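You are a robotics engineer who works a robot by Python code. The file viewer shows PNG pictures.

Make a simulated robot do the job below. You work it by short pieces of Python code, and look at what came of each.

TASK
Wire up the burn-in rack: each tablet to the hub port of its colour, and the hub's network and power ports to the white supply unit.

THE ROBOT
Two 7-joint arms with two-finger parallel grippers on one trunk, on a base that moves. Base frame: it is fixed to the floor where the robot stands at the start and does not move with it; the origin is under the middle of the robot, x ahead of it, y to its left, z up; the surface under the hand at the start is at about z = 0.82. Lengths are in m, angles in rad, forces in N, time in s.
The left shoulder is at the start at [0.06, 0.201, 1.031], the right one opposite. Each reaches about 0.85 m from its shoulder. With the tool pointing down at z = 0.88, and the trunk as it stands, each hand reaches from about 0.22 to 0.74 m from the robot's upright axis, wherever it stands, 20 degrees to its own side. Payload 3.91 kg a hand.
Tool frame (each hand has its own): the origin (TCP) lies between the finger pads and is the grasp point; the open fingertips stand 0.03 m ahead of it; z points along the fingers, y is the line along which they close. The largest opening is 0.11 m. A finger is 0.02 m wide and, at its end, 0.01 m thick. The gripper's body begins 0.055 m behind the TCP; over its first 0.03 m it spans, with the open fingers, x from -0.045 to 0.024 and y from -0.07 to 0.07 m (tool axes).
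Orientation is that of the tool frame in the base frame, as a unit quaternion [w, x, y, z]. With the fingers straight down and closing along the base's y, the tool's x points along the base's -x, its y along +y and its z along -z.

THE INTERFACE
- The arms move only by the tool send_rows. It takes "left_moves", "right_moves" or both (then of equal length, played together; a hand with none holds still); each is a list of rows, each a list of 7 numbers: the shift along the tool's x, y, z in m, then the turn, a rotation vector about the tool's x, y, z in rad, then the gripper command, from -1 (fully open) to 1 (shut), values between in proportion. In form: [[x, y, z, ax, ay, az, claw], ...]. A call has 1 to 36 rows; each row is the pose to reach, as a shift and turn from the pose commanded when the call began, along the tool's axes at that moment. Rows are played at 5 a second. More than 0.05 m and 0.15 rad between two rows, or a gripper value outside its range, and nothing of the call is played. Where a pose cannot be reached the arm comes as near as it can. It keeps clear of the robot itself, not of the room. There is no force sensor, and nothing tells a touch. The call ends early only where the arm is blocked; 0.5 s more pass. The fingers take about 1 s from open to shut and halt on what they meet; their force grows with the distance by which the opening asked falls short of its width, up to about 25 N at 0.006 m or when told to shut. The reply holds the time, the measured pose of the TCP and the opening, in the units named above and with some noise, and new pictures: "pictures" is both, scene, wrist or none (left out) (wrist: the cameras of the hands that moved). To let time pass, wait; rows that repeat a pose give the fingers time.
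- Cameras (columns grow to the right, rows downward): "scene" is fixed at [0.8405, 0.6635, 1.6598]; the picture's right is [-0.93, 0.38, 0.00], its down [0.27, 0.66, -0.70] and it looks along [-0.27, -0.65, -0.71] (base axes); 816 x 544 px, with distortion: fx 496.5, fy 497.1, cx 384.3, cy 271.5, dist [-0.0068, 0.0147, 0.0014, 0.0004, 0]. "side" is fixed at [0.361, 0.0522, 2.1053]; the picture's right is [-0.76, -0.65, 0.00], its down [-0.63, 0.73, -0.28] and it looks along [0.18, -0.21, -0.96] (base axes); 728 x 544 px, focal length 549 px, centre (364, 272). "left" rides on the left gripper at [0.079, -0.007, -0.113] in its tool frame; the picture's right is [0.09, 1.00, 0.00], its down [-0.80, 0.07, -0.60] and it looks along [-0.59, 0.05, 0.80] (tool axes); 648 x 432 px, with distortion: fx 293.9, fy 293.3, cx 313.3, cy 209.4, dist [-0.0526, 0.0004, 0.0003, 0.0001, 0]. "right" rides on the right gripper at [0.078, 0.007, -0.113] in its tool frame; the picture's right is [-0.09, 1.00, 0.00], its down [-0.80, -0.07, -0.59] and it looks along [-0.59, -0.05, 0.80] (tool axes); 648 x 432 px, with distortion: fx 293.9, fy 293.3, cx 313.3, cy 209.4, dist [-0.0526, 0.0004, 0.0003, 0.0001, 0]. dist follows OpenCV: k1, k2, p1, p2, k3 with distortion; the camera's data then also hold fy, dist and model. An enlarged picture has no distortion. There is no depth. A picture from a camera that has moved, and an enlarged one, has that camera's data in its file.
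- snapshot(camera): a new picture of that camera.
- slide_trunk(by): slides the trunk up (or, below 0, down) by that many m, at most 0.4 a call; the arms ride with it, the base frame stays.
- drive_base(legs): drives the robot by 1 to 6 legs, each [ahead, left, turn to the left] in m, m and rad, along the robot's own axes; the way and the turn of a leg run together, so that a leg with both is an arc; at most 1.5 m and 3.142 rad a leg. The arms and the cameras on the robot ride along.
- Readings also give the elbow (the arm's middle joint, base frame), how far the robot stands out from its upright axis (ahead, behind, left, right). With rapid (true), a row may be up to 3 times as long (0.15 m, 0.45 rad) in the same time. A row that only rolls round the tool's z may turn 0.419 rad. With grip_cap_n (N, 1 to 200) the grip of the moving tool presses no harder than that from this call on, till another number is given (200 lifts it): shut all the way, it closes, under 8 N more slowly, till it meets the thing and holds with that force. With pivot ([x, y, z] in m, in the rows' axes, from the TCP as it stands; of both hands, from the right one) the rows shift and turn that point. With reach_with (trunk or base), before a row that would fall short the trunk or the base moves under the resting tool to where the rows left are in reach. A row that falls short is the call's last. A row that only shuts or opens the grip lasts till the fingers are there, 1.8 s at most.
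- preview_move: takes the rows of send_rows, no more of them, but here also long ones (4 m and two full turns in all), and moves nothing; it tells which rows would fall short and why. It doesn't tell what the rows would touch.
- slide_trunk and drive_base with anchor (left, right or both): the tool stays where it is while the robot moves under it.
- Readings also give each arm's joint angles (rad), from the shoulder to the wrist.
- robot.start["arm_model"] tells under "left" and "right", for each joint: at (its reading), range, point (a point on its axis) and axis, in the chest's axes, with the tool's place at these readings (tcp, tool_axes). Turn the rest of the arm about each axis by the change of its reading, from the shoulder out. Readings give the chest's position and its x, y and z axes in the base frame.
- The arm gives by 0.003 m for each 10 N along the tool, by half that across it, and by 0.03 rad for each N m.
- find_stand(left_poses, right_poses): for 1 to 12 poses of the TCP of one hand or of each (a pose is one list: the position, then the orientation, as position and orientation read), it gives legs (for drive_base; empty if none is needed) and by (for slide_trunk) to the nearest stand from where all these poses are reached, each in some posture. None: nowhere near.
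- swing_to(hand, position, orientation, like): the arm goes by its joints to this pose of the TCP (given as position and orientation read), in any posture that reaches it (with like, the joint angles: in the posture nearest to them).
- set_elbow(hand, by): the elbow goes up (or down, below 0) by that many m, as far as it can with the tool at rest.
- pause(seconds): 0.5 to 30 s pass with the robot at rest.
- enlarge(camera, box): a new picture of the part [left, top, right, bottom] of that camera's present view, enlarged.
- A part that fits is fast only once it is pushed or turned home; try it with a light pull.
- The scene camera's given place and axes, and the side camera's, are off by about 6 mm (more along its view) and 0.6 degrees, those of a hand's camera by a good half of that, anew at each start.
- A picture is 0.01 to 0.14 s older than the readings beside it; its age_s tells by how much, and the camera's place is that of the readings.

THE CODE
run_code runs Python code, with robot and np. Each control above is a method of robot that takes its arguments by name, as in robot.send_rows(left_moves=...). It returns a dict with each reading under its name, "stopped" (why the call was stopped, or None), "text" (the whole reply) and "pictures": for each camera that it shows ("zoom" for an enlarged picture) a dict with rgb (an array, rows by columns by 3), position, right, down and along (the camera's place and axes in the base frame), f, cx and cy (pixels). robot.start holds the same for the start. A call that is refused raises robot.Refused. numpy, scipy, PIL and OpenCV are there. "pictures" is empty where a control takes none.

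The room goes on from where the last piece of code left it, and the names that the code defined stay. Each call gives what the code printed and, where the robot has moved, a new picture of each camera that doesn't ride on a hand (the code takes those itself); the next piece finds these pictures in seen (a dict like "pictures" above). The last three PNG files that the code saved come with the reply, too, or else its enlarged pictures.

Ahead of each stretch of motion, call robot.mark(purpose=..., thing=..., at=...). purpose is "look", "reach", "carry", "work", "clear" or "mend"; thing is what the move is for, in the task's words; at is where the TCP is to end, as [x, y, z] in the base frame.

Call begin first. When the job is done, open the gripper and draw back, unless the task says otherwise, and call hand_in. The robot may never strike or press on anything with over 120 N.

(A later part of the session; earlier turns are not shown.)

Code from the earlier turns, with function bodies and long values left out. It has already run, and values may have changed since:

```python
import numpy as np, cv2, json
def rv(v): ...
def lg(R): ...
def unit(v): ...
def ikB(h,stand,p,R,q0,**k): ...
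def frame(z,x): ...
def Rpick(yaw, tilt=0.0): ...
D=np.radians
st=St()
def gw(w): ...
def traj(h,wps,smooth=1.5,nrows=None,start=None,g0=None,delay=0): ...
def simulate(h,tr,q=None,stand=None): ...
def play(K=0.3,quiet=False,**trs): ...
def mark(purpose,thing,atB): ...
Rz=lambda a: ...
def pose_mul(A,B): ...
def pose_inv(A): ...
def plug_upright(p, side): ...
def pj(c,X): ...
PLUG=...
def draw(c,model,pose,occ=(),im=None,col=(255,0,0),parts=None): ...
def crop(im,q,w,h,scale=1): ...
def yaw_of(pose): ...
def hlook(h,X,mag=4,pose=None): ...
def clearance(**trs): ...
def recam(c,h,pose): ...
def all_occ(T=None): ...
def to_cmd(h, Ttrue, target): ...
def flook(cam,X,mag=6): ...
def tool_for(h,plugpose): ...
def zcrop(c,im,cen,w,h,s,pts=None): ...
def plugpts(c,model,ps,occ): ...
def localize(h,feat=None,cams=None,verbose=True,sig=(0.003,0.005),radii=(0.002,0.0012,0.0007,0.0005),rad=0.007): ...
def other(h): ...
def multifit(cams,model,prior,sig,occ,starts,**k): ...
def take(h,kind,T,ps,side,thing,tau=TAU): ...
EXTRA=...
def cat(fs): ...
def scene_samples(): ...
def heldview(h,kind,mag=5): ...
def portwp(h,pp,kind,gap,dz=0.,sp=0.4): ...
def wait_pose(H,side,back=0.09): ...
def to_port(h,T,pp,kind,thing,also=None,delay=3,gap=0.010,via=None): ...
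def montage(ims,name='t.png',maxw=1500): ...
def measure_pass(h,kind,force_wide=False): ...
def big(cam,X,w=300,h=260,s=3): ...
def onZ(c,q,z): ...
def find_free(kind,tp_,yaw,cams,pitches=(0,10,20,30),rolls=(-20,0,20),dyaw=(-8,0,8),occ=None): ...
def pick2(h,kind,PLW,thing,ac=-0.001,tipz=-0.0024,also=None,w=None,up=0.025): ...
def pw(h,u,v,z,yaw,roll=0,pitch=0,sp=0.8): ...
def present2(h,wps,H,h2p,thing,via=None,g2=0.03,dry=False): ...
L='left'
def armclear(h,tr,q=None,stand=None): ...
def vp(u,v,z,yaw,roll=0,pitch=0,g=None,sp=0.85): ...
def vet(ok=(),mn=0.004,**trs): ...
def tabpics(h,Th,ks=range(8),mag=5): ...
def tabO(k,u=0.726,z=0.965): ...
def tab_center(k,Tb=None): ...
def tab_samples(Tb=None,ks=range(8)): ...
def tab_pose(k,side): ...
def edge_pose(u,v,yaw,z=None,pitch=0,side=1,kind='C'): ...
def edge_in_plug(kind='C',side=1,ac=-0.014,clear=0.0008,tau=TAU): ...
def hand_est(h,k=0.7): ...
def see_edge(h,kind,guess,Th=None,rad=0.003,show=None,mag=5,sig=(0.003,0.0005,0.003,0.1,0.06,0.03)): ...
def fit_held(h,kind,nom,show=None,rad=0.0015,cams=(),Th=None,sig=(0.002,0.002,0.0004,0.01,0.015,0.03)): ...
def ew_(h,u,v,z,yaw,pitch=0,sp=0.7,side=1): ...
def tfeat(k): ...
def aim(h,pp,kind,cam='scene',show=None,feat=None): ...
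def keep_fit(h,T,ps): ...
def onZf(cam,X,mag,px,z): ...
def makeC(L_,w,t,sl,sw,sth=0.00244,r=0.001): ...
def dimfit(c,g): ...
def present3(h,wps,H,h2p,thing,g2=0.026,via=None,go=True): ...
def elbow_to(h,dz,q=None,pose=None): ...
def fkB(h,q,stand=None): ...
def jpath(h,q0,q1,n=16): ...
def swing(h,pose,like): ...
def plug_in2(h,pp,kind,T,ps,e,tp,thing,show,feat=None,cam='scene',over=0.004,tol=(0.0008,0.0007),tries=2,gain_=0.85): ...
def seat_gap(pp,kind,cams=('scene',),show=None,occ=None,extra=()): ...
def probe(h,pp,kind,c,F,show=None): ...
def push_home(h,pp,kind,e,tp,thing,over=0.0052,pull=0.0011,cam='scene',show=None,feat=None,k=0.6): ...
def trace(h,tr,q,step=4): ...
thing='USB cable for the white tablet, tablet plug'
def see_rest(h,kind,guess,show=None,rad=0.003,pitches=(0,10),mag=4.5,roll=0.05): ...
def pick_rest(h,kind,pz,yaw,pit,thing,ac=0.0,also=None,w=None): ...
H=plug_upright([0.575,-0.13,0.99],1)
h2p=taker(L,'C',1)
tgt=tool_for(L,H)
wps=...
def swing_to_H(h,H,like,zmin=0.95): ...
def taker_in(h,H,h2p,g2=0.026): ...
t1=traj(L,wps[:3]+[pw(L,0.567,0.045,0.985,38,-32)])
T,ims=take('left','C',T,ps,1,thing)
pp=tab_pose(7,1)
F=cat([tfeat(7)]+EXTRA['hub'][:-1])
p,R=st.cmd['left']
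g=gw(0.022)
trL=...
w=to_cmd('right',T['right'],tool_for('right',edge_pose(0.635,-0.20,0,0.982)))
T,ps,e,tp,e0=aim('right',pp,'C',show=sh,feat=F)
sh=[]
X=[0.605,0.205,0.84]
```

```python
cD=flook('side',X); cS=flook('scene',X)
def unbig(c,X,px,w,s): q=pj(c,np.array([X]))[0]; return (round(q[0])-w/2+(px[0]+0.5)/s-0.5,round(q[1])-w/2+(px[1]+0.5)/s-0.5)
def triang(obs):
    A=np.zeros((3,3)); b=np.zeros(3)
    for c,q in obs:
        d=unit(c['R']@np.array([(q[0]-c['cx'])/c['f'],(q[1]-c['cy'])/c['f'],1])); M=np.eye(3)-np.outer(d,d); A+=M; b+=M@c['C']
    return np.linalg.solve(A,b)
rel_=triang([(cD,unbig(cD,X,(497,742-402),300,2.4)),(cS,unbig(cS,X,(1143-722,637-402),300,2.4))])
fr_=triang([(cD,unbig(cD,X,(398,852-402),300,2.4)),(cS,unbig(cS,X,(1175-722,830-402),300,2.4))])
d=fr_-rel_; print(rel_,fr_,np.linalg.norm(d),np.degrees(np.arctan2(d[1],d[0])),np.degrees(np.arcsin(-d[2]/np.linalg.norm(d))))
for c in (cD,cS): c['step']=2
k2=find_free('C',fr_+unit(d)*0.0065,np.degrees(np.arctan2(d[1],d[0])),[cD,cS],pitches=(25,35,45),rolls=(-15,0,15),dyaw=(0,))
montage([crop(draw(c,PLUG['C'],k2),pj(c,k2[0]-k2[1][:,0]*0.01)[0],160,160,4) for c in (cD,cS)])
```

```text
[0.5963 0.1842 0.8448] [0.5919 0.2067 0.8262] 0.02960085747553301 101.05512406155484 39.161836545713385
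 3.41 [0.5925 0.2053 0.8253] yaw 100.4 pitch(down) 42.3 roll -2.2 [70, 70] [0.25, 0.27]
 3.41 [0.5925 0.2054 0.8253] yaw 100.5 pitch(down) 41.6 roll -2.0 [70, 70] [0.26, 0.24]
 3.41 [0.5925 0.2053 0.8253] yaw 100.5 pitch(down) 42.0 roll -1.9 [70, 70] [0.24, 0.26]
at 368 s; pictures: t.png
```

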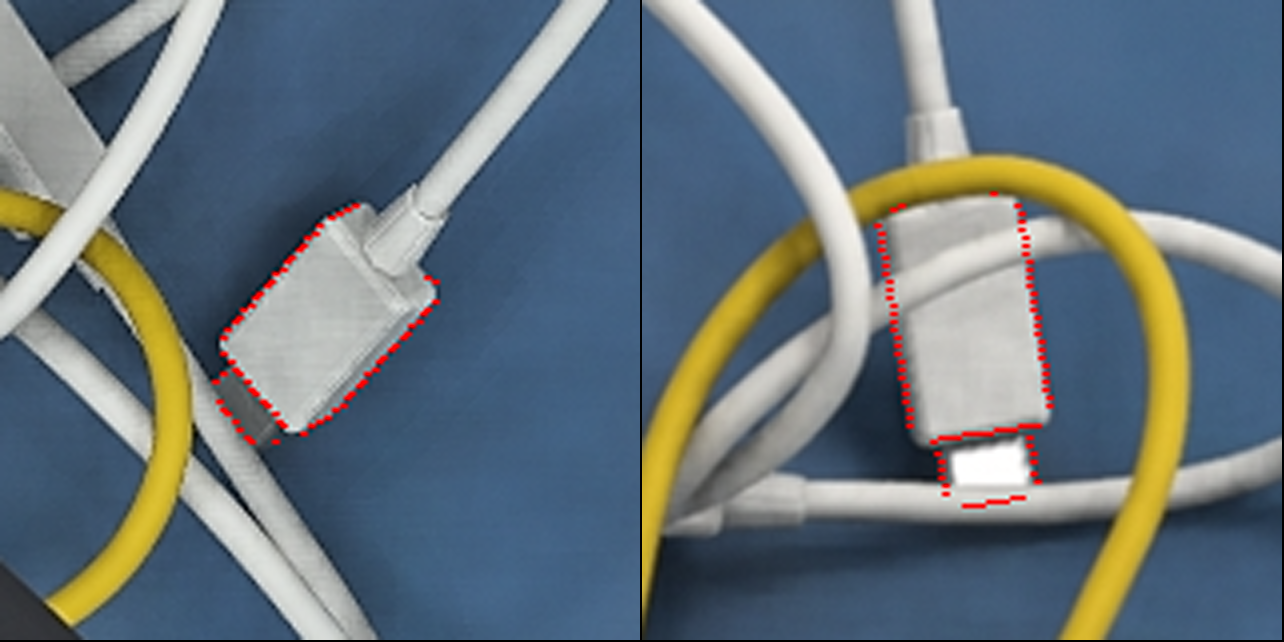

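```python
def slant_in_plug(tau,ac,d):
    R=Rpick(0,tau); return (np.array([ac,0,0])+(d-0.03)*R[:,2],R)
hs=slant_in_plug(D(47),-0.0168,0.0052)
K2=(np.array([0.5925,0.2053,0.8253]),Rz(100.5)@rv([0,D(42),0])); pk=pose_mul(K2,hs); print(pk[0],pk[1][:,2])
ppB=tab_pose(4,1); st.held[L]=pose_inv(hs)
Hw=plug_upright([0.60,-0.20,0.975],1); wR=wait_pose(Hw,1,0.05)
p,R=st.cmd['right']; trR=traj('right',[(p-R[:,2]*0.035,R,None,0.8),(wR[0],wR[1],gw(0.026))],g0=gw(0.022))
trL=traj(L,[(pk[0]-pk[1][:,2]*0.075+[-0.01,0.02,0],pk[1],gw(0.021),0.8),(pk[0]-pk[1][:,2]*0.04,pk[1],None,0.6)])
print(vet(left=trL,right=trR))
tr2=traj(L,[(pk[0],pk[1],None,0.3)],start=trL[-1][:2]); 
wpsB=[pw(L,0.592,0.195,0.855,100,0,38,0.35),pw(L,0.585,0.14,0.915,72,-8,25),pw(L,0.59,0.04,0.955,35,-42,10),pw(L,0.62,-0.06,0.966,8,-78,2),portwp(L,ppB,'C',0.035,0,0.6),portwp(L,ppB,'C',0.012,0,0.3)]
tr3=traj(L,wpsB+[portwp(L,ppB,'C',-0.0065,0,0.3)],start=pk,g0=1.0)
q=simulate(L,trL+tr2)['q']; print(q); trace(L,tr3,q); print(clearance(left=trL+tr2+tr3,right=trR),armclear(L,trL+tr2+tr3))
st.held.pop(L)
```

```text
[0.5952 0.1909 0.8612] [-0.0159  0.0857 -0.9962]
  {'left': (8, 0.0, 0.61, 0.13, array([ 0.76,  0.43,  0.85,  1.64, -0.77,  1.34,  2.04])), 'right': (6, 0.0, 0.78, 0.08, array([ 0.02,  0.21,  0.94,  1.83, -0.85,  1.23,  1.12]))} {'r:tablets': (0.0061, 0)} {'left': {}, 'right': {}} every row is in reach
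True
[ 0.77  0.48  0.81  1.69 -0.83  1.25  2.08]
   0 [ 0.76  0.47  0.81  1.69 -0.83  1.27  2.08] [0.32 0.26 1.18] 0.0
   4 [ 0.64  0.36  0.87  1.78 -0.91  1.33  2.08] [0.3  0.23 1.2 ] 0.0
   8 [ 0.63  0.15  0.98  1.99 -0.96  1.12  2.01] [0.25 0.2  1.23] 0.0
   12 [ 0.69 -0.17  0.96  2.24 -0.92  0.52  1.95] [0.16 0.13 1.26] 0.0
   16 [ 1.   -0.35  1.09  2.39 -1.06 -0.16  2.11] [0.14 0.07 1.26] 0.0
   20 [ 1.76 -0.25  1.74  2.45 -0.8  -0.77  1.79] [0.22 0.09 1.27] 0.0
   24 [ 2.13 -1.06  1.74  2.21 -0.66 -1.66  2.41] [ 0.36 -0.12  1.17] 0.0
   28 [ 2.19 -1.16  1.73  2.06 -0.58 -1.66  2.53] [ 0.39 -0.14  1.14] 0.0
{'l:table': (0.0106, 12), 'l:tablets': (0.0, 41), 'r:tablets': (0.0061, 0)} {}
at 368 s; pictures: scene, side
```

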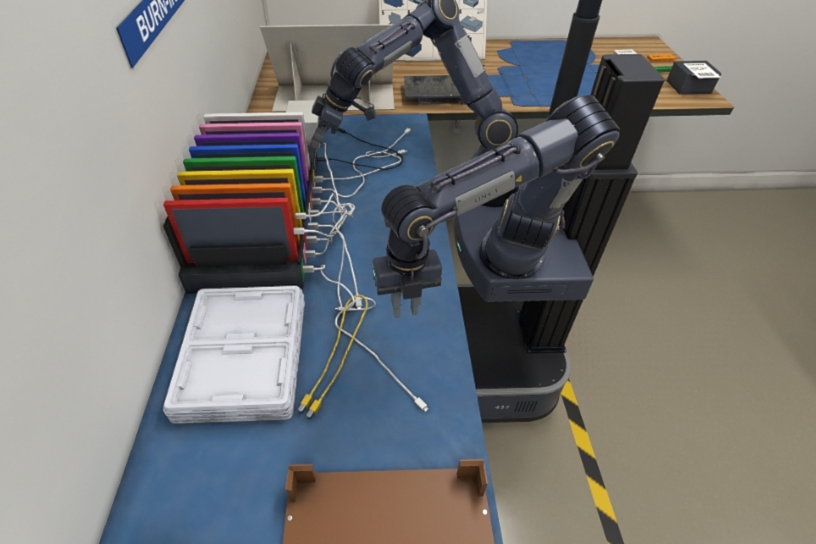

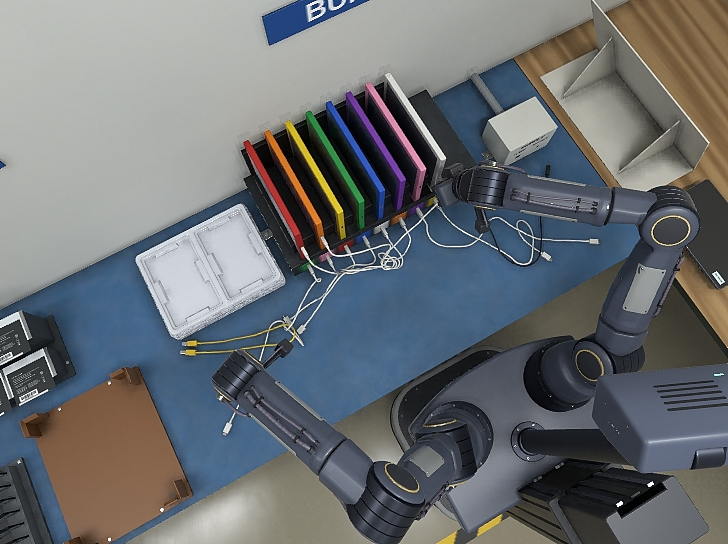

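```python
st.held[L]=pose_inv(hs); fin=portwp(L,ppB,'C',0.012)[:2]; qp=q.copy()
for like in ([0.8,0.9,1.1,2.05,1.5,0.3,-1.2],[0.7,0.5,0.7,2.05,1.7,0.6,-1.4],[1.0,1.1,1.5,2.05,0,0.2,0],[0.9,0.7,1.2,2.05,-1.5,-0.4,1.8]):
    q1,e_,P=ikB(L,st.stand,*fin,like,n=60,null=0); print(np.round(q1,2),round(e_,4),np.round(P[3],2),np.round(P[5],2))
def ori(yaw,roll,pitch): return Rz(yaw)@rv([0,D(pitch),0])@rv([D(roll),0,0])
def toolwp(p,zdir,xhint,sp=0.8): 
    return (np.array(p,float),frame(unit(np.array(zdir,float)),np.array(xhint,float)),None,sp)
Rf=fin[1]; Rp=pk[1]
for name,prof in (('slerp',[(0.12,0.59,0.185,0.875),(0.35,0.59,0.13,0.935),(0.65,0.61,0.04,0.965),(0.92,0.645,-0.055,0.968)]),('early',[(0.12,0.59,0.19,0.875),(0.45,0.60,0.15,0.94),(0.8,0.615,0.06,0.965),(1.0,0.645,-0.055,0.968)])):
    W=[pw(L,0.592,0.198,0.85,100,0,42,0.35)]
    for s_,u,v,z in prof:
        R=rv(lg(Rf@Rp.T)*s_)@Rp; W.append((np.array([u,v,z])-R@st.held[L][0],R,None,0.8))
    tr3=traj(L,W+[portwp(L,ppB,'C',0.035,0,0.6),portwp(L,ppB,'C',0.012,0,0.3)],start=pk,g0=1.0); print(name); trace(L,tr3,qp,3); print(clearance(left=tr3,right=trR[-1:]))
    print([ (round(yaw_of(x)),round(np.degrees(np.arcsin(x[1][2,0])))) for x in [pose_mul(t[:2],st.held[L]) for t in tr3[::3]]])
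st.held.pop(L)
```

```text
[ 0.78  0.7   0.97  2.12  2.35  0.56 -1.88] 0.0 [0.36 0.29 1.12] [0.52 0.07 0.96]
[ 0.61  0.59  0.74  2.12  2.27  0.68 -1.69] 0.0 [0.36 0.25 1.16] [0.52 0.07 0.96]
[ 0.99  1.15  1.43  2.12  0.07 -0.34  0.07] 0.0 [0.38 0.34 0.97] [0.52 0.07 0.96]
[ 0.78  0.7   0.97  2.12 -0.79 -0.55  1.26] 0.0 [0.36 0.29 1.12] [0.52 0.07 0.96]
slerp
   0 [ 0.77  0.47  0.82  1.69 -0.82  1.26  2.07] [0.32 0.26 1.18] 0.0
   3 [ 0.87  0.32  0.91  1.76 -0.71  1.15  1.96] [0.28 0.24 1.2 ] 0.0
   6 [ 1.16  0.01  1.07  1.93 -0.28  0.81  1.55] [0.21 0.17 1.25] 0.0
   9 [ 1.02 -0.2   0.81  2.07  0.35  0.6   0.91] [0.17 0.11 1.26] 0.0
   12 [ 0.65 -0.19  0.5   2.22  0.94  0.42  0.25] [0.16 0.13 1.26] 0.0
   15 [ 0.44 -0.01  0.38  2.32  1.91  0.49 -0.86] [0.2  0.17 1.25] 0.0
   18 [ 0.39  0.3   0.4   2.3   2.26  0.78 -1.45] [0.3  0.2  1.22] 0.0
   21 [ 0.34  0.49  0.4   2.14  2.24  0.82 -1.53] [0.36 0.21 1.19] 0.0
   22 [ 0.34  0.5   0.4   2.12  2.24  0.81 -1.53] [0.36 0.21 1.19] 0.0
{'l:table': (0.0152, 0), 'l:tablets': (0.0174, 22)}
[(100, -42), (90, -45), (65, -47), (41, -42), (24, -31), (11, -18), (3, -5), (0, 0)]
early
   0 [ 0.77  0.47  0.82  1.69 -0.82  1.26  2.07] [0.32 0.26 1.18] 0.0
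   3 [ 0.89  0.31  0.92  1.76 -0.7   1.14  1.94] [0.27 0.24 1.21] 0.0
   6 [ 1.22  0.04  1.07  1.91 -0.29  0.79  1.48] [0.21 0.18 1.24] 0.0
   9 [ 1.18 -0.17  0.81  2.03  0.48  0.66  0.66] [0.18 0.12 1.26] 0.0
   12 [ 0.94 -0.16  0.55  2.18  1.07  0.61 -0.03] [0.17 0.13 1.26] 0.0
   15 [ 0.85 -0.05  0.48  2.29  1.59  0.74 -0.7 ] [0.19 0.16 1.25] 0.0
   18 [ 0.68  0.3   0.6   2.33  2.1   0.83 -1.43] [0.28 0.22 1.21] 0.0
   21 [ 0.52  0.51  0.61  2.18  2.27  0.76 -1.63] [0.35 0.23 1.18] 0.0
   23 [ 0.51  0.54  0.61  2.12  2.25  0.74 -1.62] [0.36 0.23 1.17] 0.0
{'l:table': (0.0153, 0), 'l:tablets': (0.0174, 23)}
[(100, -42), (89, -45), (64, -47), (40, -41), (23, -30), (10, -17), (1, -2), (0, 0)]
at 368 s; pictures: none, as the robot has not moved
```

```python
p,R=st.cmd['right']; mark('clear',thing,p-R[:,2]*0.035); play(K=0,quiet=True,right=[(p,R,gw(0.022))]); st.held.pop('right',None)
thing='USB cable for the blue tablet, tablet plug'
mark('reach',thing,pk[0]); play(K=0,left=trL,right=trR)
def see_free(h,kind,guess,show=None,cams=(),sig=(0.002,0.002,0.002,0.05,0.05,0.05),mag=5):
    m=PLUG[kind]; Th=hand_est(h); occ=all_occ({**st.cmd,h:Th}); c=recam(hlook(h,guess[0]-guess[1][:,0]*0.01,mag),h,Th); c['step']=3
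    # keep the distance along the line of sight, find the offset across it
    ps,info=multifit([c],m,guess,list(sig),occ,[[a,b,0] for a in (-0.002,0,0.002) for b in (-0.0015,0,0.0015)],radii=(0.0012,0.0007,0.0004),wshell=0.6)
    mid=lambda x:x[0]-x[1][:,0]*0.008; d=mid(ps)-c['C']; pm=c['C']+unit(d)*np.linalg.norm(mid(guess)-c['C']); out=(pm+ps[1][:,0]*0.008,ps[1]); e=pose_mul(pose_inv(guess),out)
    print(' seen',np.round(out[0],4),'off by',np.round(e[0]*1e3,1),'mrad',np.round(lg(e[1])*1e3),'depth by size %+.1f'%((np.linalg.norm(d)-np.linalg.norm(mid(guess)-c['C']))*1e3),info['n'],info['med'],info['score'],'in tool',np.round(pose_mul(pose_inv(Th),out)[0]*1e3,1))
    if show is not None: show.append(draw(c,m,ps,occ))
    return out
sh=[]; s2=see_free(L,'C',K2,sh,mag=4)
montage(sh+[big('scene',X,300,300,1.6)])
```

```text
t=371.5 left at [0.5956 0.1864 0.8999] err mm [-0.2 -1.1 -1.2] mrad [ 3.9  4.9 -2.3] w 0.0216 q [ 0.75  0.42  0.83  1.64 -0.76  1.34  2.03]
t=371.5 right at [ 0.5443 -0.2001  1.0362] err mm [ 0.6 -0.1  0.1] mrad [ 2.9 -0.4 -4. ] w 0.0262 q [ 0.02  0.2   0.93  1.83 -0.84  1.23  1.12]
 seen [0.5934 0.2045 0.8247] off by [-0.3 -0.7 -1.1] mrad [ 4. -2. -3.] depth by size -0.0 [69] [0.23] 2.0 in tool [-11.   -1.1  76.8]
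at 371 s; pictures: scene, side, t.png
```

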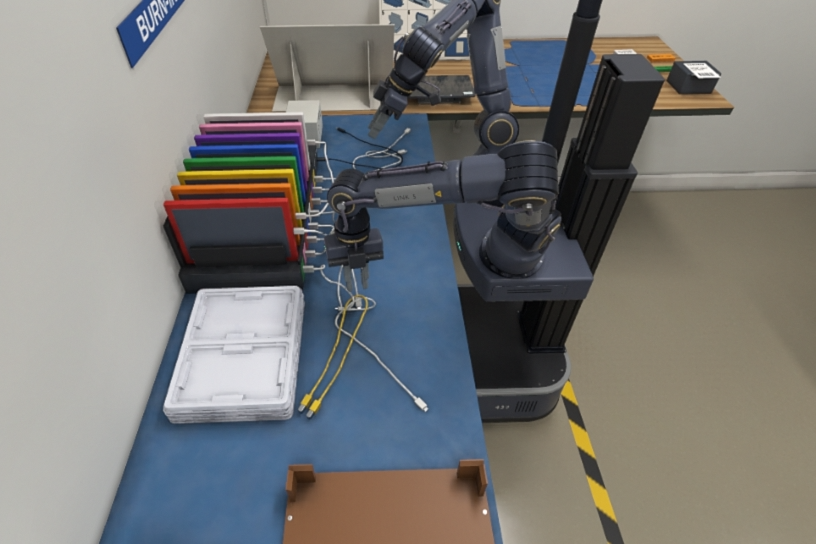

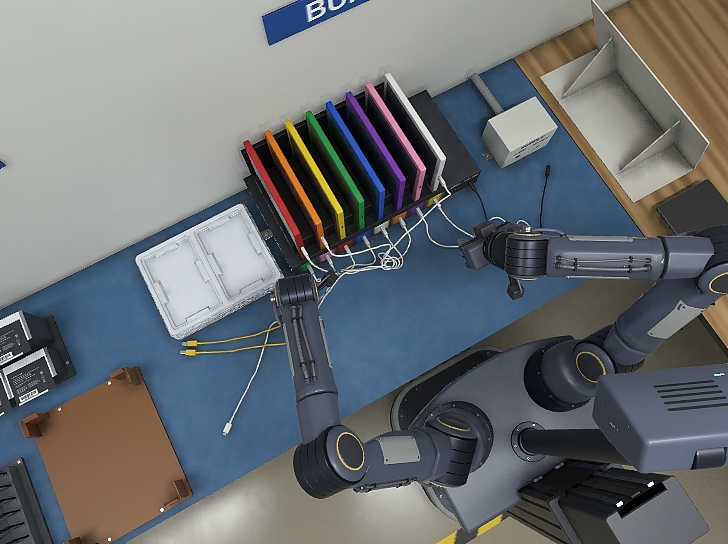

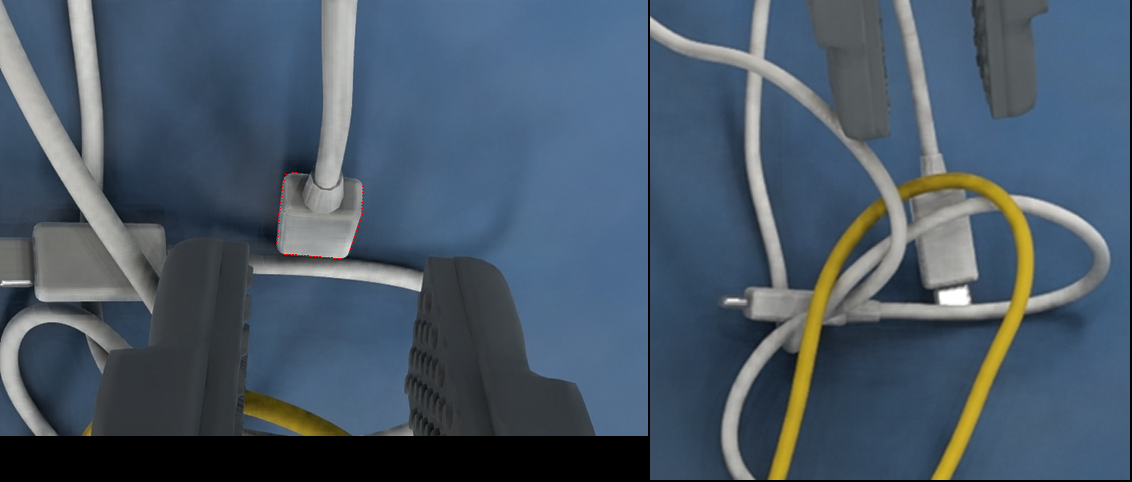

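```python
K2b=(s2[0],K2[1]); pk=pose_mul(K2b,hs)
play(K=0,left=traj(L,[(pk[0]-pk[1][:,2]*0.018,pk[1],None,0.45),(pk[0],pk[1],None,0.25)],smooth=1))
sh=[]; s2b=see_free(L,'C',K2b,sh,mag=5); rel=pose_mul(pose_inv(hand_est(L)),s2b)[0]; nom=pose_inv(hs); print(nom[0]*1e3)
if np.abs(rel-nom[0]).max()<0.0025:
    p,R=st.cmd[L]; play(K=0,left=[(p,R,1.0)]); st.held[L]=(np.array([rel[0],0,rel[2]]),nom[1])
    sh.append(heldview(L,'C'))
montage(sh+[big('scene',X,300,300,1.6)])
```

```text
t=372.9 left at [0.5968 0.1895 0.8612] err mm [ 0.8 -0.5  0.5] mrad [ 3.9  4.9 -2.3] w 0.0216 q [ 0.76  0.47  0.81  1.7  -0.83  1.25  2.08]
 seen [0.5941 0.2054 0.8252] off by [ 0.3 -0.9  0.9] mrad [41. -2.  3.] depth by size +0.2 [106] [0.32] 1.81 in tool [-12.6  -0.5  37.1]
[-11.4576   0.      37.0867]
t=374.2 left at [0.596  0.1904 0.8615] err mm [0.  0.4 0.8] mrad [ 3.9  4.9 -1.1] w 0.0115 q [ 0.76  0.47  0.81  1.7  -0.83  1.26  2.07]
at 374 s; pictures: scene, side, t.png
```

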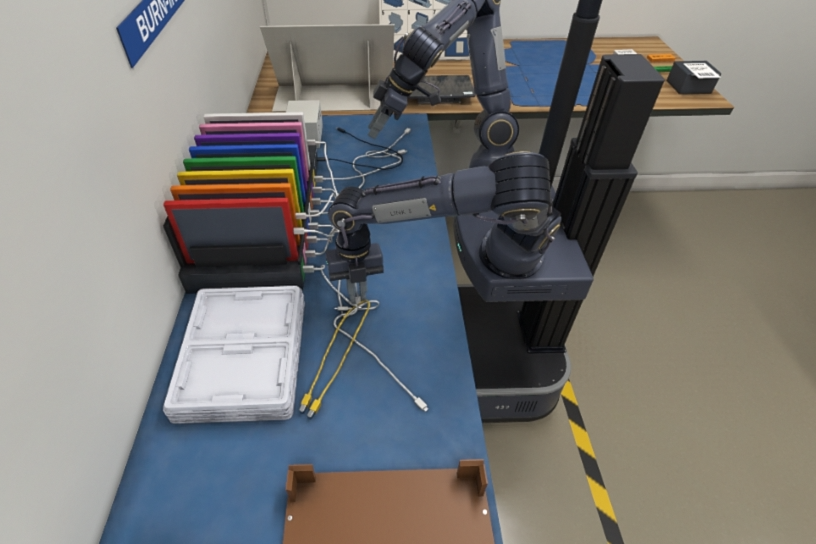

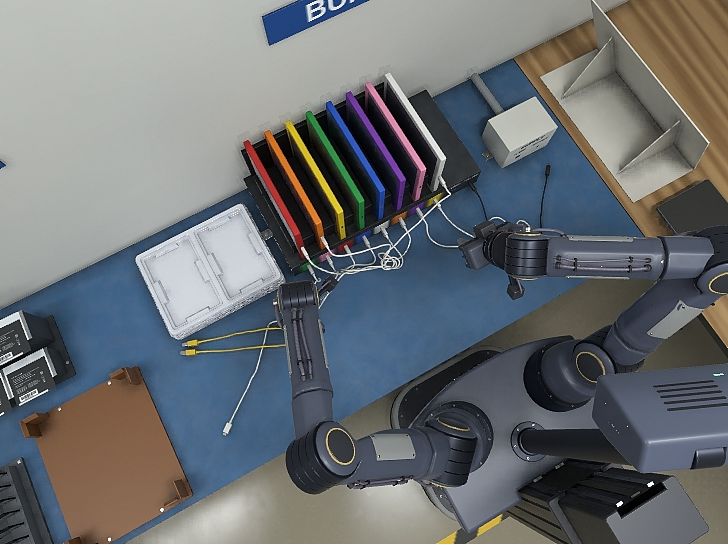

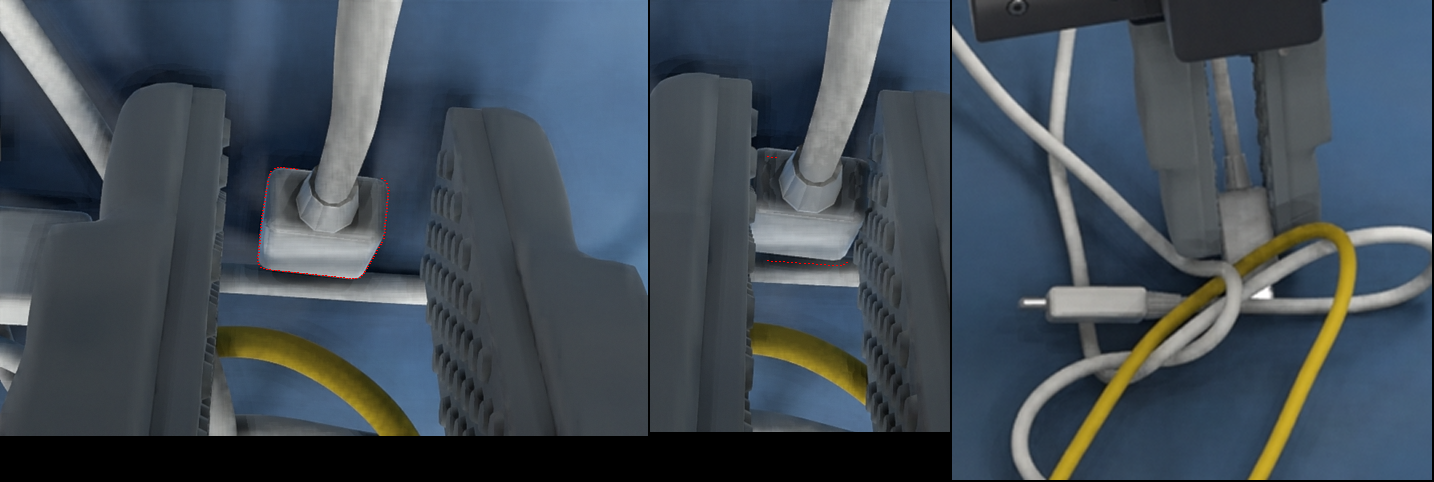

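```python
pp=ppB; pre=tool_for(L,(pp[0]-pp[1][:,0]*0.075+[0,0.004,0.004],pp[1]))
p,R=st.cmd[L]; R1=rv(lg(pre[1]@R.T)*0.12)@R
t1=traj(L,[(p+[0,-0.012,0.018],R,None,0.35),(np.array([0.592,0.165,0.945])-R1@st.held[L][0],R1,None,0.8)])
assert vet(left=t1); mark('carry',thing,portwp(L,pp,'C',0.012)[0]); play(K=0,left=t1)
for like in ([0.6,0.5,0.7,2.25,2.2,0.75,-1.55],[0.8,0.65,1.0,2.25,2.3,0.6,-1.8],[0.8,0.65,1.0,2.25,-0.85,-0.6,1.3]):
    q1,e_,P=ikB(L,st.stand,*pre,like,n=40,null=0); J=jpath(L,st.q[L],q1); print(np.round(q1,2),e_)
    for p,R,P in J[::2]:
        pl=pose_mul((p,R),st.held[L]); print('   ',np.round(pl[0],3),'yaw %.0f pitch %.0f'%(yaw_of(pl),np.degrees(np.arcsin(pl[1][2,0]))),'z_tool',np.round(R[:,2],2))
    print(clearance(left=[(p,R,1.0) for p,R,P in J]))
montage([heldview(L,'C',3),flook('scene',[0.61,0.18,0.87],4)['rgb']])
```

```text
{'left': (7, 0.0, 0.72, 0.07, array([ 0.86,  0.19,  0.98,  1.67, -0.57,  1.27,  1.89]))} {'l:table': (0.0132, 0)} {'left': {}} every row is in reach
t=376.1 left at [0.5874 0.1508 0.9837] err mm [ 0.6 -1.   2.1] mrad [ 3.2  3.9 -2.3] w 0.0115 q [ 0.85  0.18  0.97  1.67 -0.56  1.27  1.88]
[ 0.61  0.42  0.68  2.32  2.3   0.81 -1.66] 1.557087216392593e-07
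    [0.59  0.164 0.947] yaw 85 pitch -46 z_tool [ 0.17  0.02 -0.99]
    [0.568 0.07  0.921] yaw 57 pitch -63 z_tool [ 0.06 -0.33 -0.94]
    [ 0.548 -0.015  0.927] yaw -5 pitch -68 z_tool [-0.02 -0.63 -0.78]
    [ 0.54  -0.08   0.955] yaw -39 pitch -52 z_tool [-0.04 -0.84 -0.53]
    [ 0.548 -0.121  0.991] yaw -44 pitch -32 z_tool [ 0.03 -0.96 -0.27]
    [ 0.571 -0.137  1.02 ] yaw -39 pitch -15 z_tool [ 0.17 -0.98 -0.05]
    [ 0.603 -0.131  1.028] yaw -27 pitch -5 z_tool [ 0.36 -0.93  0.08]
    [ 0.633 -0.111  1.011] yaw -13 pitch -0 z_tool [ 0.57 -0.82  0.1 ]
    [ 0.652 -0.083  0.969] yaw 0 pitch 0 z_tool [ 0.74 -0.68  0.  ]
{}
[ 0.85  0.55  0.99  2.32  2.38  0.67 -1.85] 1.0755349397713434e-08
    [0.59  0.164 0.947] yaw 85 pitch -46 z_tool [ 0.17  0.02 -0.99]
    [0.572 0.064 0.922] yaw 52 pitch -64 z_tool [ 0.07 -0.36 -0.93]
    [ 0.556 -0.024  0.932] yaw -12 pitch -65 z_tool [ 0.   -0.67 -0.74]
    [ 0.55  -0.088  0.966] yaw -40 pitch -46 z_tool [-0.   -0.88 -0.47]
    [ 0.561 -0.123  1.007] yaw -43 pitch -25 z_tool [ 0.07 -0.98 -0.19]
    [ 0.586 -0.132  1.036] yaw -35 pitch -9 z_tool [ 0.23 -0.97  0.03]
    [ 0.617 -0.121  1.041] yaw -23 pitch -0 z_tool [ 0.42 -0.9   0.14]
    [ 0.642 -0.102  1.017] yaw -10 pitch 2 z_tool [ 0.61 -0.79  0.13]
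    [ 0.652 -0.083  0.969] yaw 0 pitch 0 z_tool [ 0.74 -0.68  0.  ]
{}
[ 0.86  0.56  1.    2.32 -0.76 -0.67  1.28] 1.4280586934310719e-08
    [0.59  0.164 0.947] yaw 85 pitch -46 z_tool [ 0.17  0.02 -0.99]
    [0.626 0.139 0.92 ] yaw 68 pitch -46 z_tool [ 0.31 -0.05 -0.95]
    [0.655 0.107 0.902] yaw 51 pitch -44 z_tool [ 0.43 -0.15 -0.89]
    [0.676 0.071 0.892] yaw 36 pitch -40 z_tool [ 0.54 -0.26 -0.8 ]
    [0.689 0.033 0.891] yaw 24 pitch -34 z_tool [ 0.63 -0.37 -0.69]
    [ 0.692 -0.005  0.899] yaw 14 pitch -26 z_tool [ 0.69 -0.48 -0.54]
    [ 0.687 -0.039  0.915] yaw 7 pitch -18 z_tool [ 0.72 -0.58 -0.38]
    [ 0.673 -0.066  0.939] yaw 3 pitch -9 z_tool [ 0.74 -0.65 -0.2 ]
    [ 0.652 -0.083  0.969] yaw 0 pitch 0 z_tool [ 0.74 -0.68  0.  ]
{'l:hub': (0.028, 8), 'l:tablets': (0.0264, 9)}
at 376 s; pictures: scene, side, t.png
```

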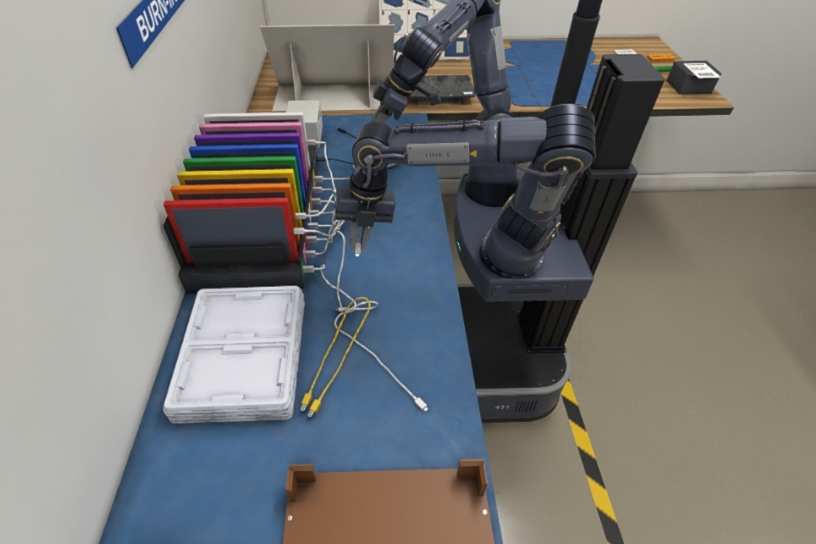

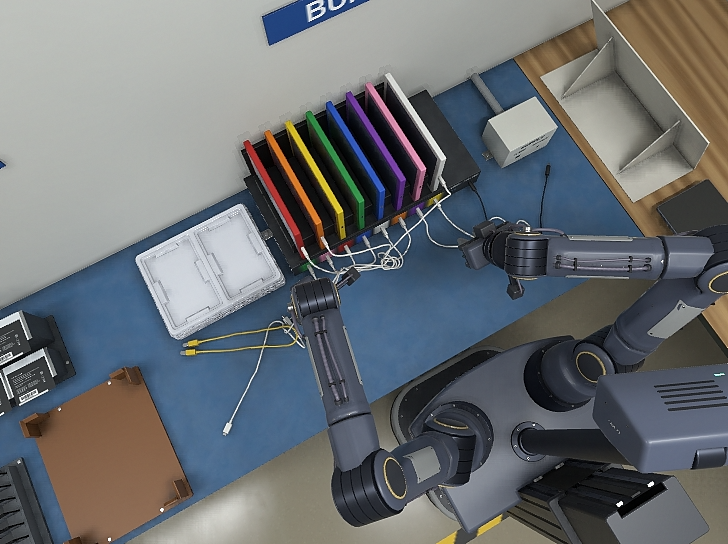

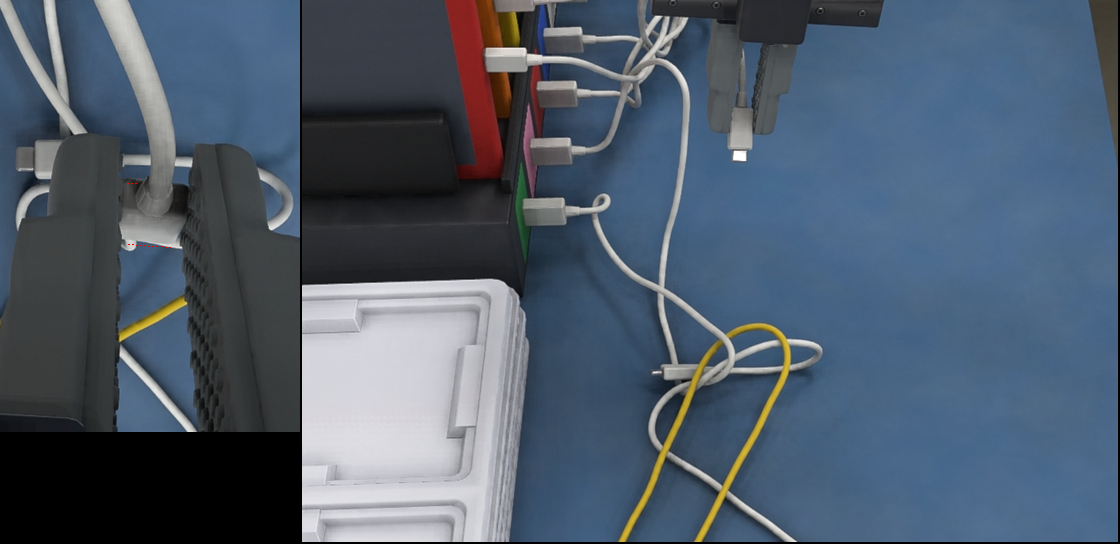

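```python
Rp=st.cmd[L][1]; Rf=pre[1]; W=[]
for s_,u,v,z in [(0.33,0.592,0.115,0.972),(0.72,0.61,0.025,0.98),(1.0,0.648,-0.062,0.972)]:
    R=rv(lg(Rf@Rp.T)*s_)@Rp; W.append((np.array([u,v,z])-R@st.held[L][0],R,None,0.7))
tr3=traj(L,W+[portwp(L,pp,'C',0.036,0.001,0.5),portwp(L,pp,'C',0.014,0,0.25)]); trace(L,tr3,st.q[L],3)
okv=vet(left=tr3); print(okv)
if okv:
    play(K=0,left=tr3)
    F=tfeat(4); To=localize('right'); g=pose_mul(hand_est(L),st.held[L])
    cs=[recam(hlook('right',g[0],6),'right',To),flook('scene',g[0]),flook('side',g[0]),hlook(L,g[0],4)]
    montage([crop(draw(c,PLUG['C'],g,all_occ()),pj(c,g[0])[0],w,w,s) for c,w,s in zip(cs,(260,130,130,400),(2,4,4,1))],maxw=2000)
```

```text
0 [ 0.87  0.16  0.97  1.69 -0.53  1.23  1.85] [0.24 0.21 1.23] 0.0
   3 [ 1.04 -0.1   0.94  1.85 -0.13  0.9   1.45] [0.19 0.14 1.26] 0.0
   6 [ 0.88 -0.24  0.68  2.01  0.32  0.7   0.96] [0.16 0.11 1.26] 0.0
   9 [ 0.6  -0.23  0.42  2.17  0.77  0.5   0.42] [0.14 0.12 1.25] 0.0
   12 [ 0.34 -0.15  0.18  2.3   1.5   0.5  -0.43] [0.16 0.15 1.25] 0.0
   15 [ 0.3   0.1   0.19  2.35  2.05  0.75 -1.16] [0.24 0.18 1.24] 0.0
   18 [ 0.24  0.37  0.22  2.27  2.21  0.93 -1.47] [0.32 0.19 1.22] 0.0
   21 [ 0.2   0.46  0.23  2.14  2.24  0.88 -1.47] [0.35 0.18 1.2 ] 0.0
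   22 [ 0.2   0.47  0.23  2.13  2.23  0.88 -1.47] [0.36 0.18 1.2 ] 0.0
  {'left': (23, 0.0, 0.3, 0.3, array([ 0.2 ,  0.47,  0.23,  2.13,  2.23,  0.88, -1.47]))} {'l:tablets': (0.0202, 22)} {'left': {}} every row is in reach
True
t=381.0 left at [ 0.671  -0.0711  0.9645] err mm [ 0.3  0.2 -0.3] mrad [ 3.9  4.3 -4.6] w 0.0115 q [ 0.2   0.46  0.23  2.14  2.22  0.87 -1.46]
 loc right n 364 med 0.24 dx [ 2.  -0.4  0.5  6.2  2.9  1.4] sd [0.17 0.17 0.22]
at 381 s; pictures: scene, side, t.png
```

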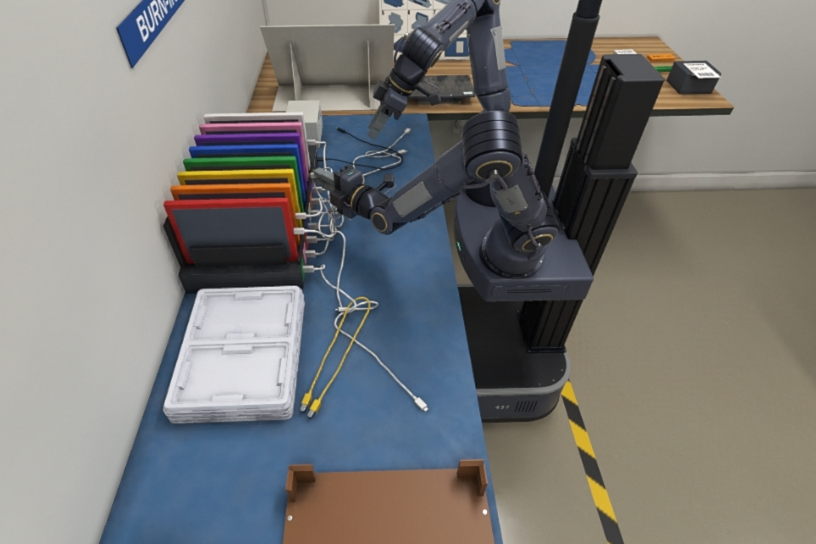

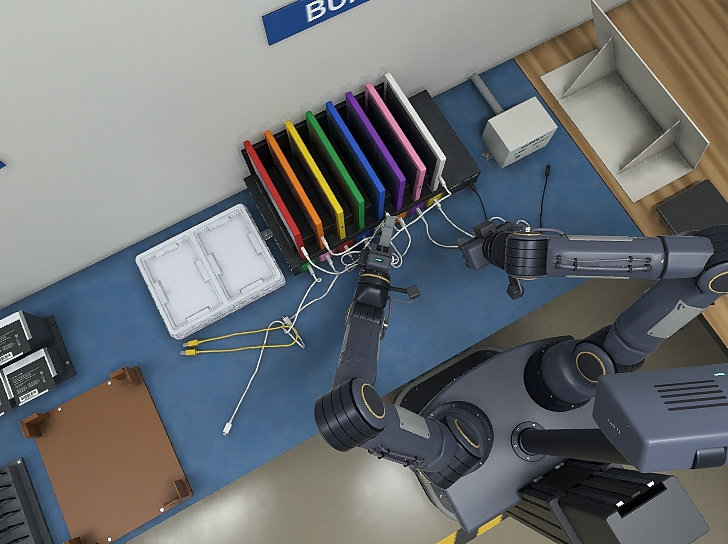

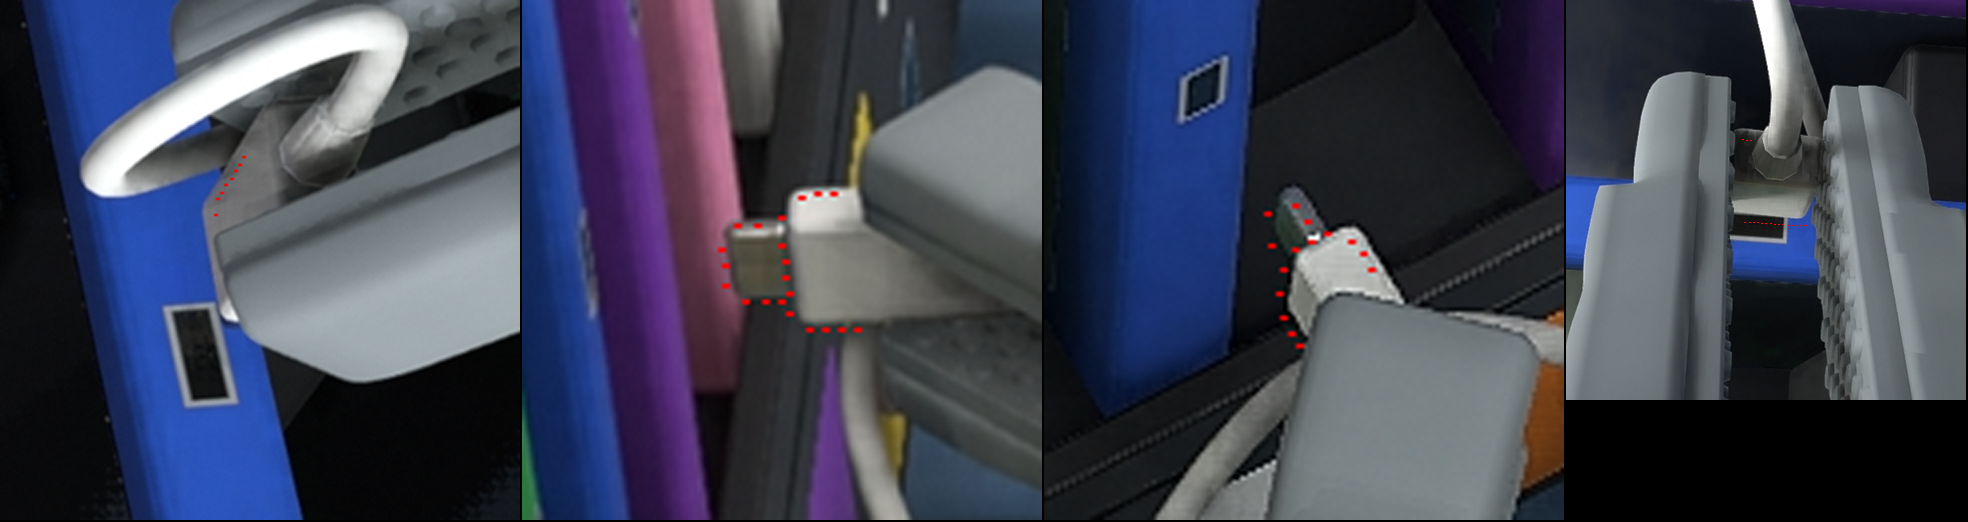

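```python
def aimN(h,pp,kind,cam=None,show=None,feat=None,sig=(0.002,0.0004,0.002,0.01,0.08,0.01),use=('scene','side','own')):
    model=PLUG[kind]; o=other(h); T=localize(h,feat); pr=pose_mul(T,st.held[h]); TT={**st.cmd,h:T}; cs=[]
    if 'other' in use: TT[o]=localize(o,verbose=False)
    occ=all_occ(TT)+[(pp,[0.0007,-0.05,-0.05],[0.05,0.05,0.05])]
    for k in use:
        c=flook(k,pr[0]) if k in ('scene','side') else recam(hlook(h,pr[0],6),h,T) if k=='own' else recam(hlook(o,pr[0],6),o,TT[o])
        c['step']=1.5 if k in ('scene','side') else 3; cs.append(c)
    ps,info=multifit(cs,model,pr,list(sig),occ,[[0,0,b,0,c_,0] for b,c_ in ((0,0),(-0.001,0),(0.001,0),(-0.001,0.07),(0.001,-0.07))]+[[a,0,0] for a in (-0.001,0.001)],radii=(0.001,0.0007,0.0005,0.0004),wshell=0.7)
    e0=pose_mul(pose_inv(pp),pr); e=pose_mul(pose_inv(pp),ps); tp=e[0]+e[1][:,0]*model['sl']
    print(' plug by hand mm',np.round(e0[0]*1e3,2),'by fit',np.round(e[0]*1e3,2),'tip',np.round(tp*1e3,2),'mrad',np.round(lg(e[1])*1e3),info['n'],info['med'],info['score'])
    if show is not None:
        Xp=(feat or scene_samples())[0]; Xp=Xp[np.linalg.norm(Xp-pp[0],axis=1)<0.009]
        for k,c in zip(use,cs):
            w,s=(100,4) if k in ('scene','side') else (200,2)
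            show.append(zcrop(c,c['rgb'],pj(c,ps[0]+pp[1][:,0]*0.004)[0],w,w,s,[(Xp,(0,255,0)),(plugpts(c,model,ps,occ),(255,0,0))]))
    return T,ps,e,tp,e0
sh=[]; USE=('scene','side','own','other')
T,ps,e,tp,e0=aimN(L,pp,'C',show=sh,feat=F,use=USE)
montage(sh,maxw=1700)
```

```text
loc left n 197 med 0.24 dx [-0.6  0.1 -0.2  2.1  1.4 -5.7] sd [0.16 0.06 0.07]
 plug by hand mm [-21.1    0.16   0.07] by fit [-20.96   0.17  -1.  ] tip [-14.46   0.17  -0.95] mrad [10. -7. -0.] [57, 45, 38, 14] [0.35, 0.25, 0.39, 0.14] 7.93
at 381 s; pictures: t.png
```

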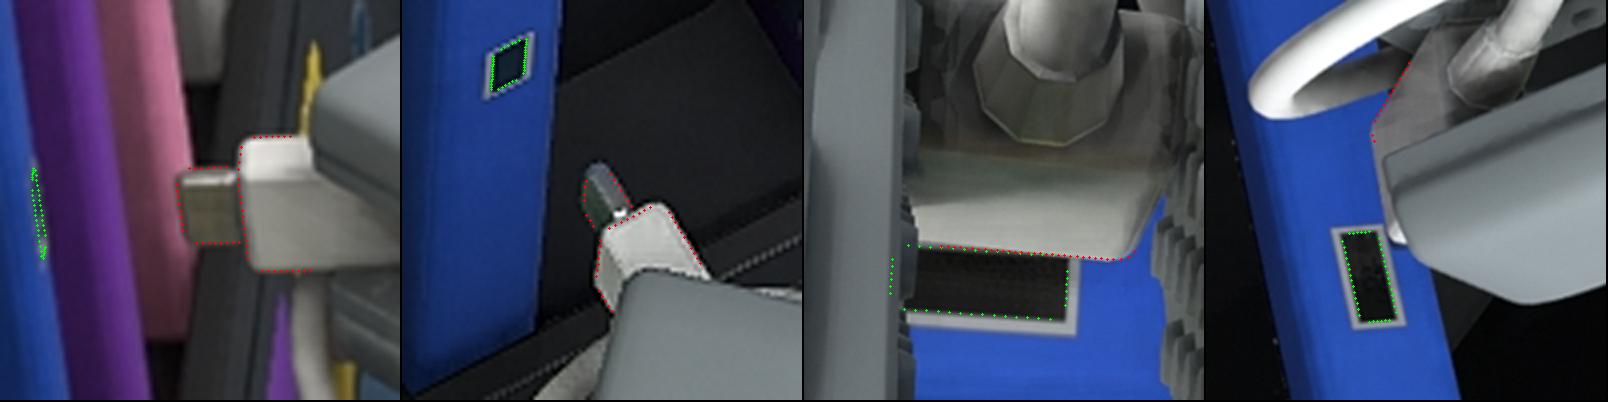

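```python
aim_std=aim
def with_aim(f,fn,*a,**k):
    global aim
    aim=f
    try: return fn(*a,**k)
    finally: aim=aim_std
aimB=lambda h,pp,kind,cam=None,show=None,feat=None: aimN(h,pp,kind,show=show,feat=feat,use=USE)
sh=[]
ok=with_aim(aimB,plug_in2,L,pp,'C',T,ps,e,tp,thing,sh,feat=F)
print(seat_gap(pp,'C',cams=('scene','side')))
montage(sh,maxw=1700)
```

```text
loc left n 227 med 0.24 dx [-0.7  0.1 -0.7  2.4  1.8 -5.8] sd [0.13 0.06 0.06]
 plug by hand mm [-8.81  0.59 -0.22] by fit [-8.9   0.59 -0.25] tip [-2.4   0.59 -0.23] mrad [14. -4. -0.] [57, 44, 39, 13] [0.38, 0.25, 0.41, 0.01] 7.7
 loc left n 200 med 0.23 dx [ -6.3   0.1  -0.5   3.    0.5 -14.3] sd [0.14 0.07 0.06]
 pushed: by hand [-0.34 -0.03 -0.2 ] width 0.0115
 loc left n 209 med 0.18 dx [ 0.4  0.4 -0.5  0.7 -1.8 -1.9] sd [0.13 0.06 0.05]
 plug by hand mm [-0.29 -0.01  0.22] by fit [-0.11 -0.12  0.18] tip [ 6.39 -0.15  0.23] mrad [11. -8. -5.] [35, 30, 39, 13] [0.5, 0.48, 0.48, 0.48] 7.97
seated True
(array([-0.21, -0.17, -0.07]), array([ 2., -1.,  2.]), [35, 30], [0.26, 0.24])
at 385 s; pictures: scene, side, t.png
```

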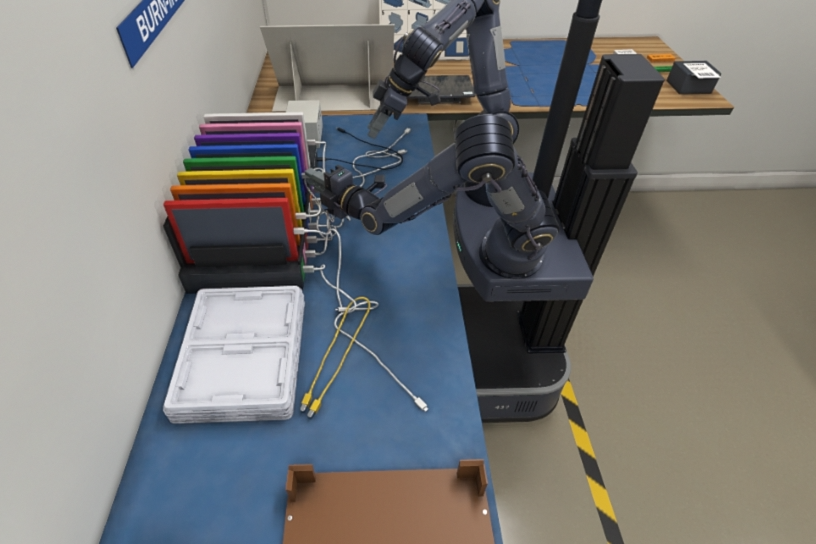

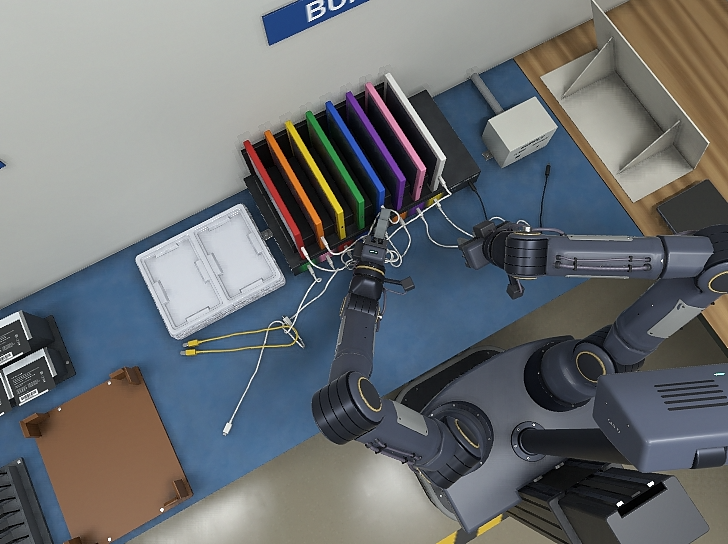

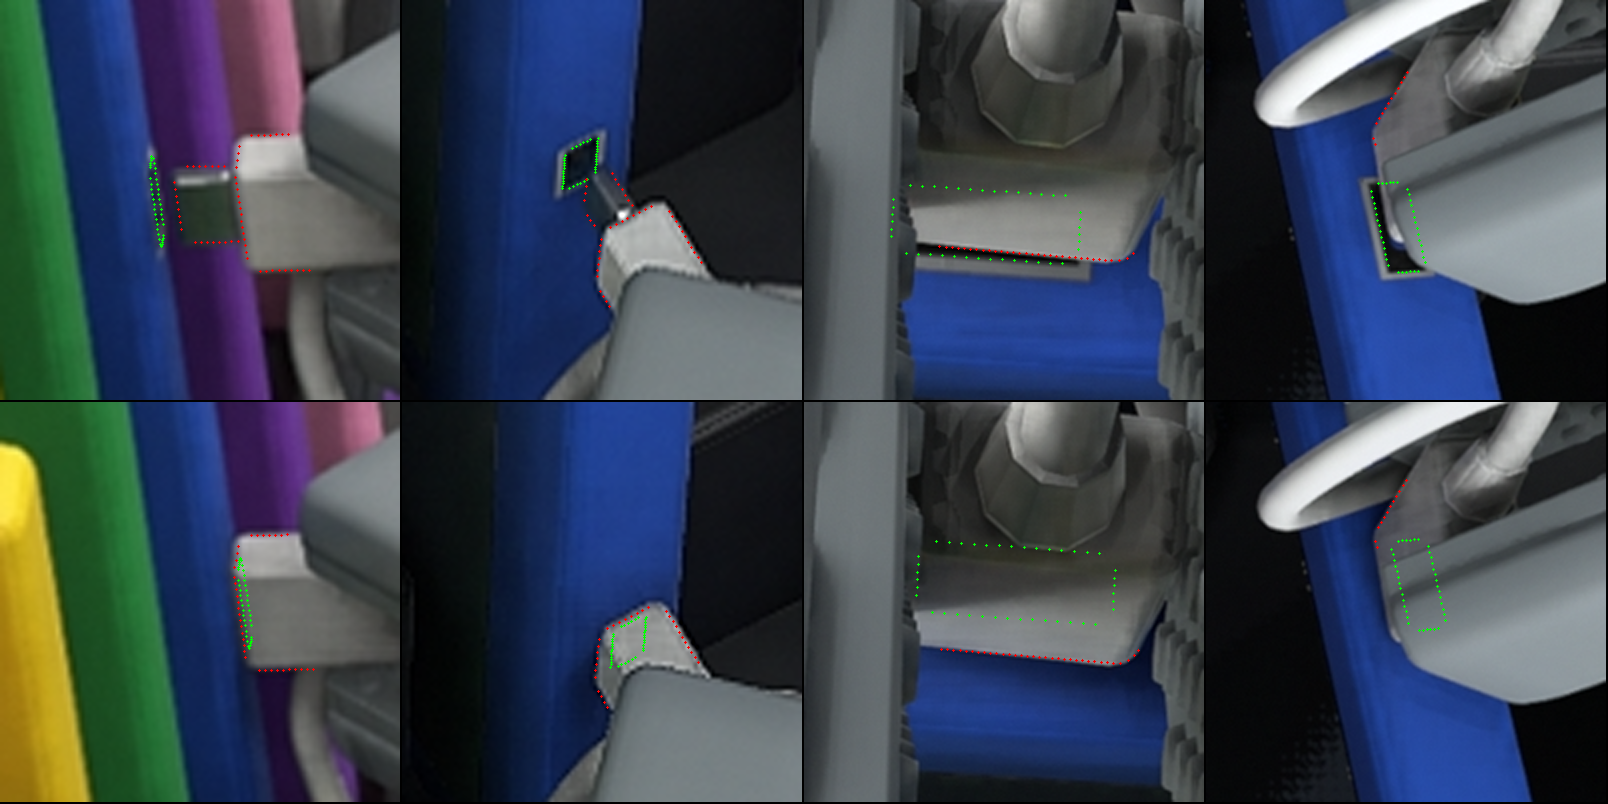

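```python
X=[0.62,0.222,0.835]
montage([big('side',X,280,280,3.2),big('scene',X,280,280,3.2)],maxw=1900)
```

```text
at 385 s; pictures: t.png
```

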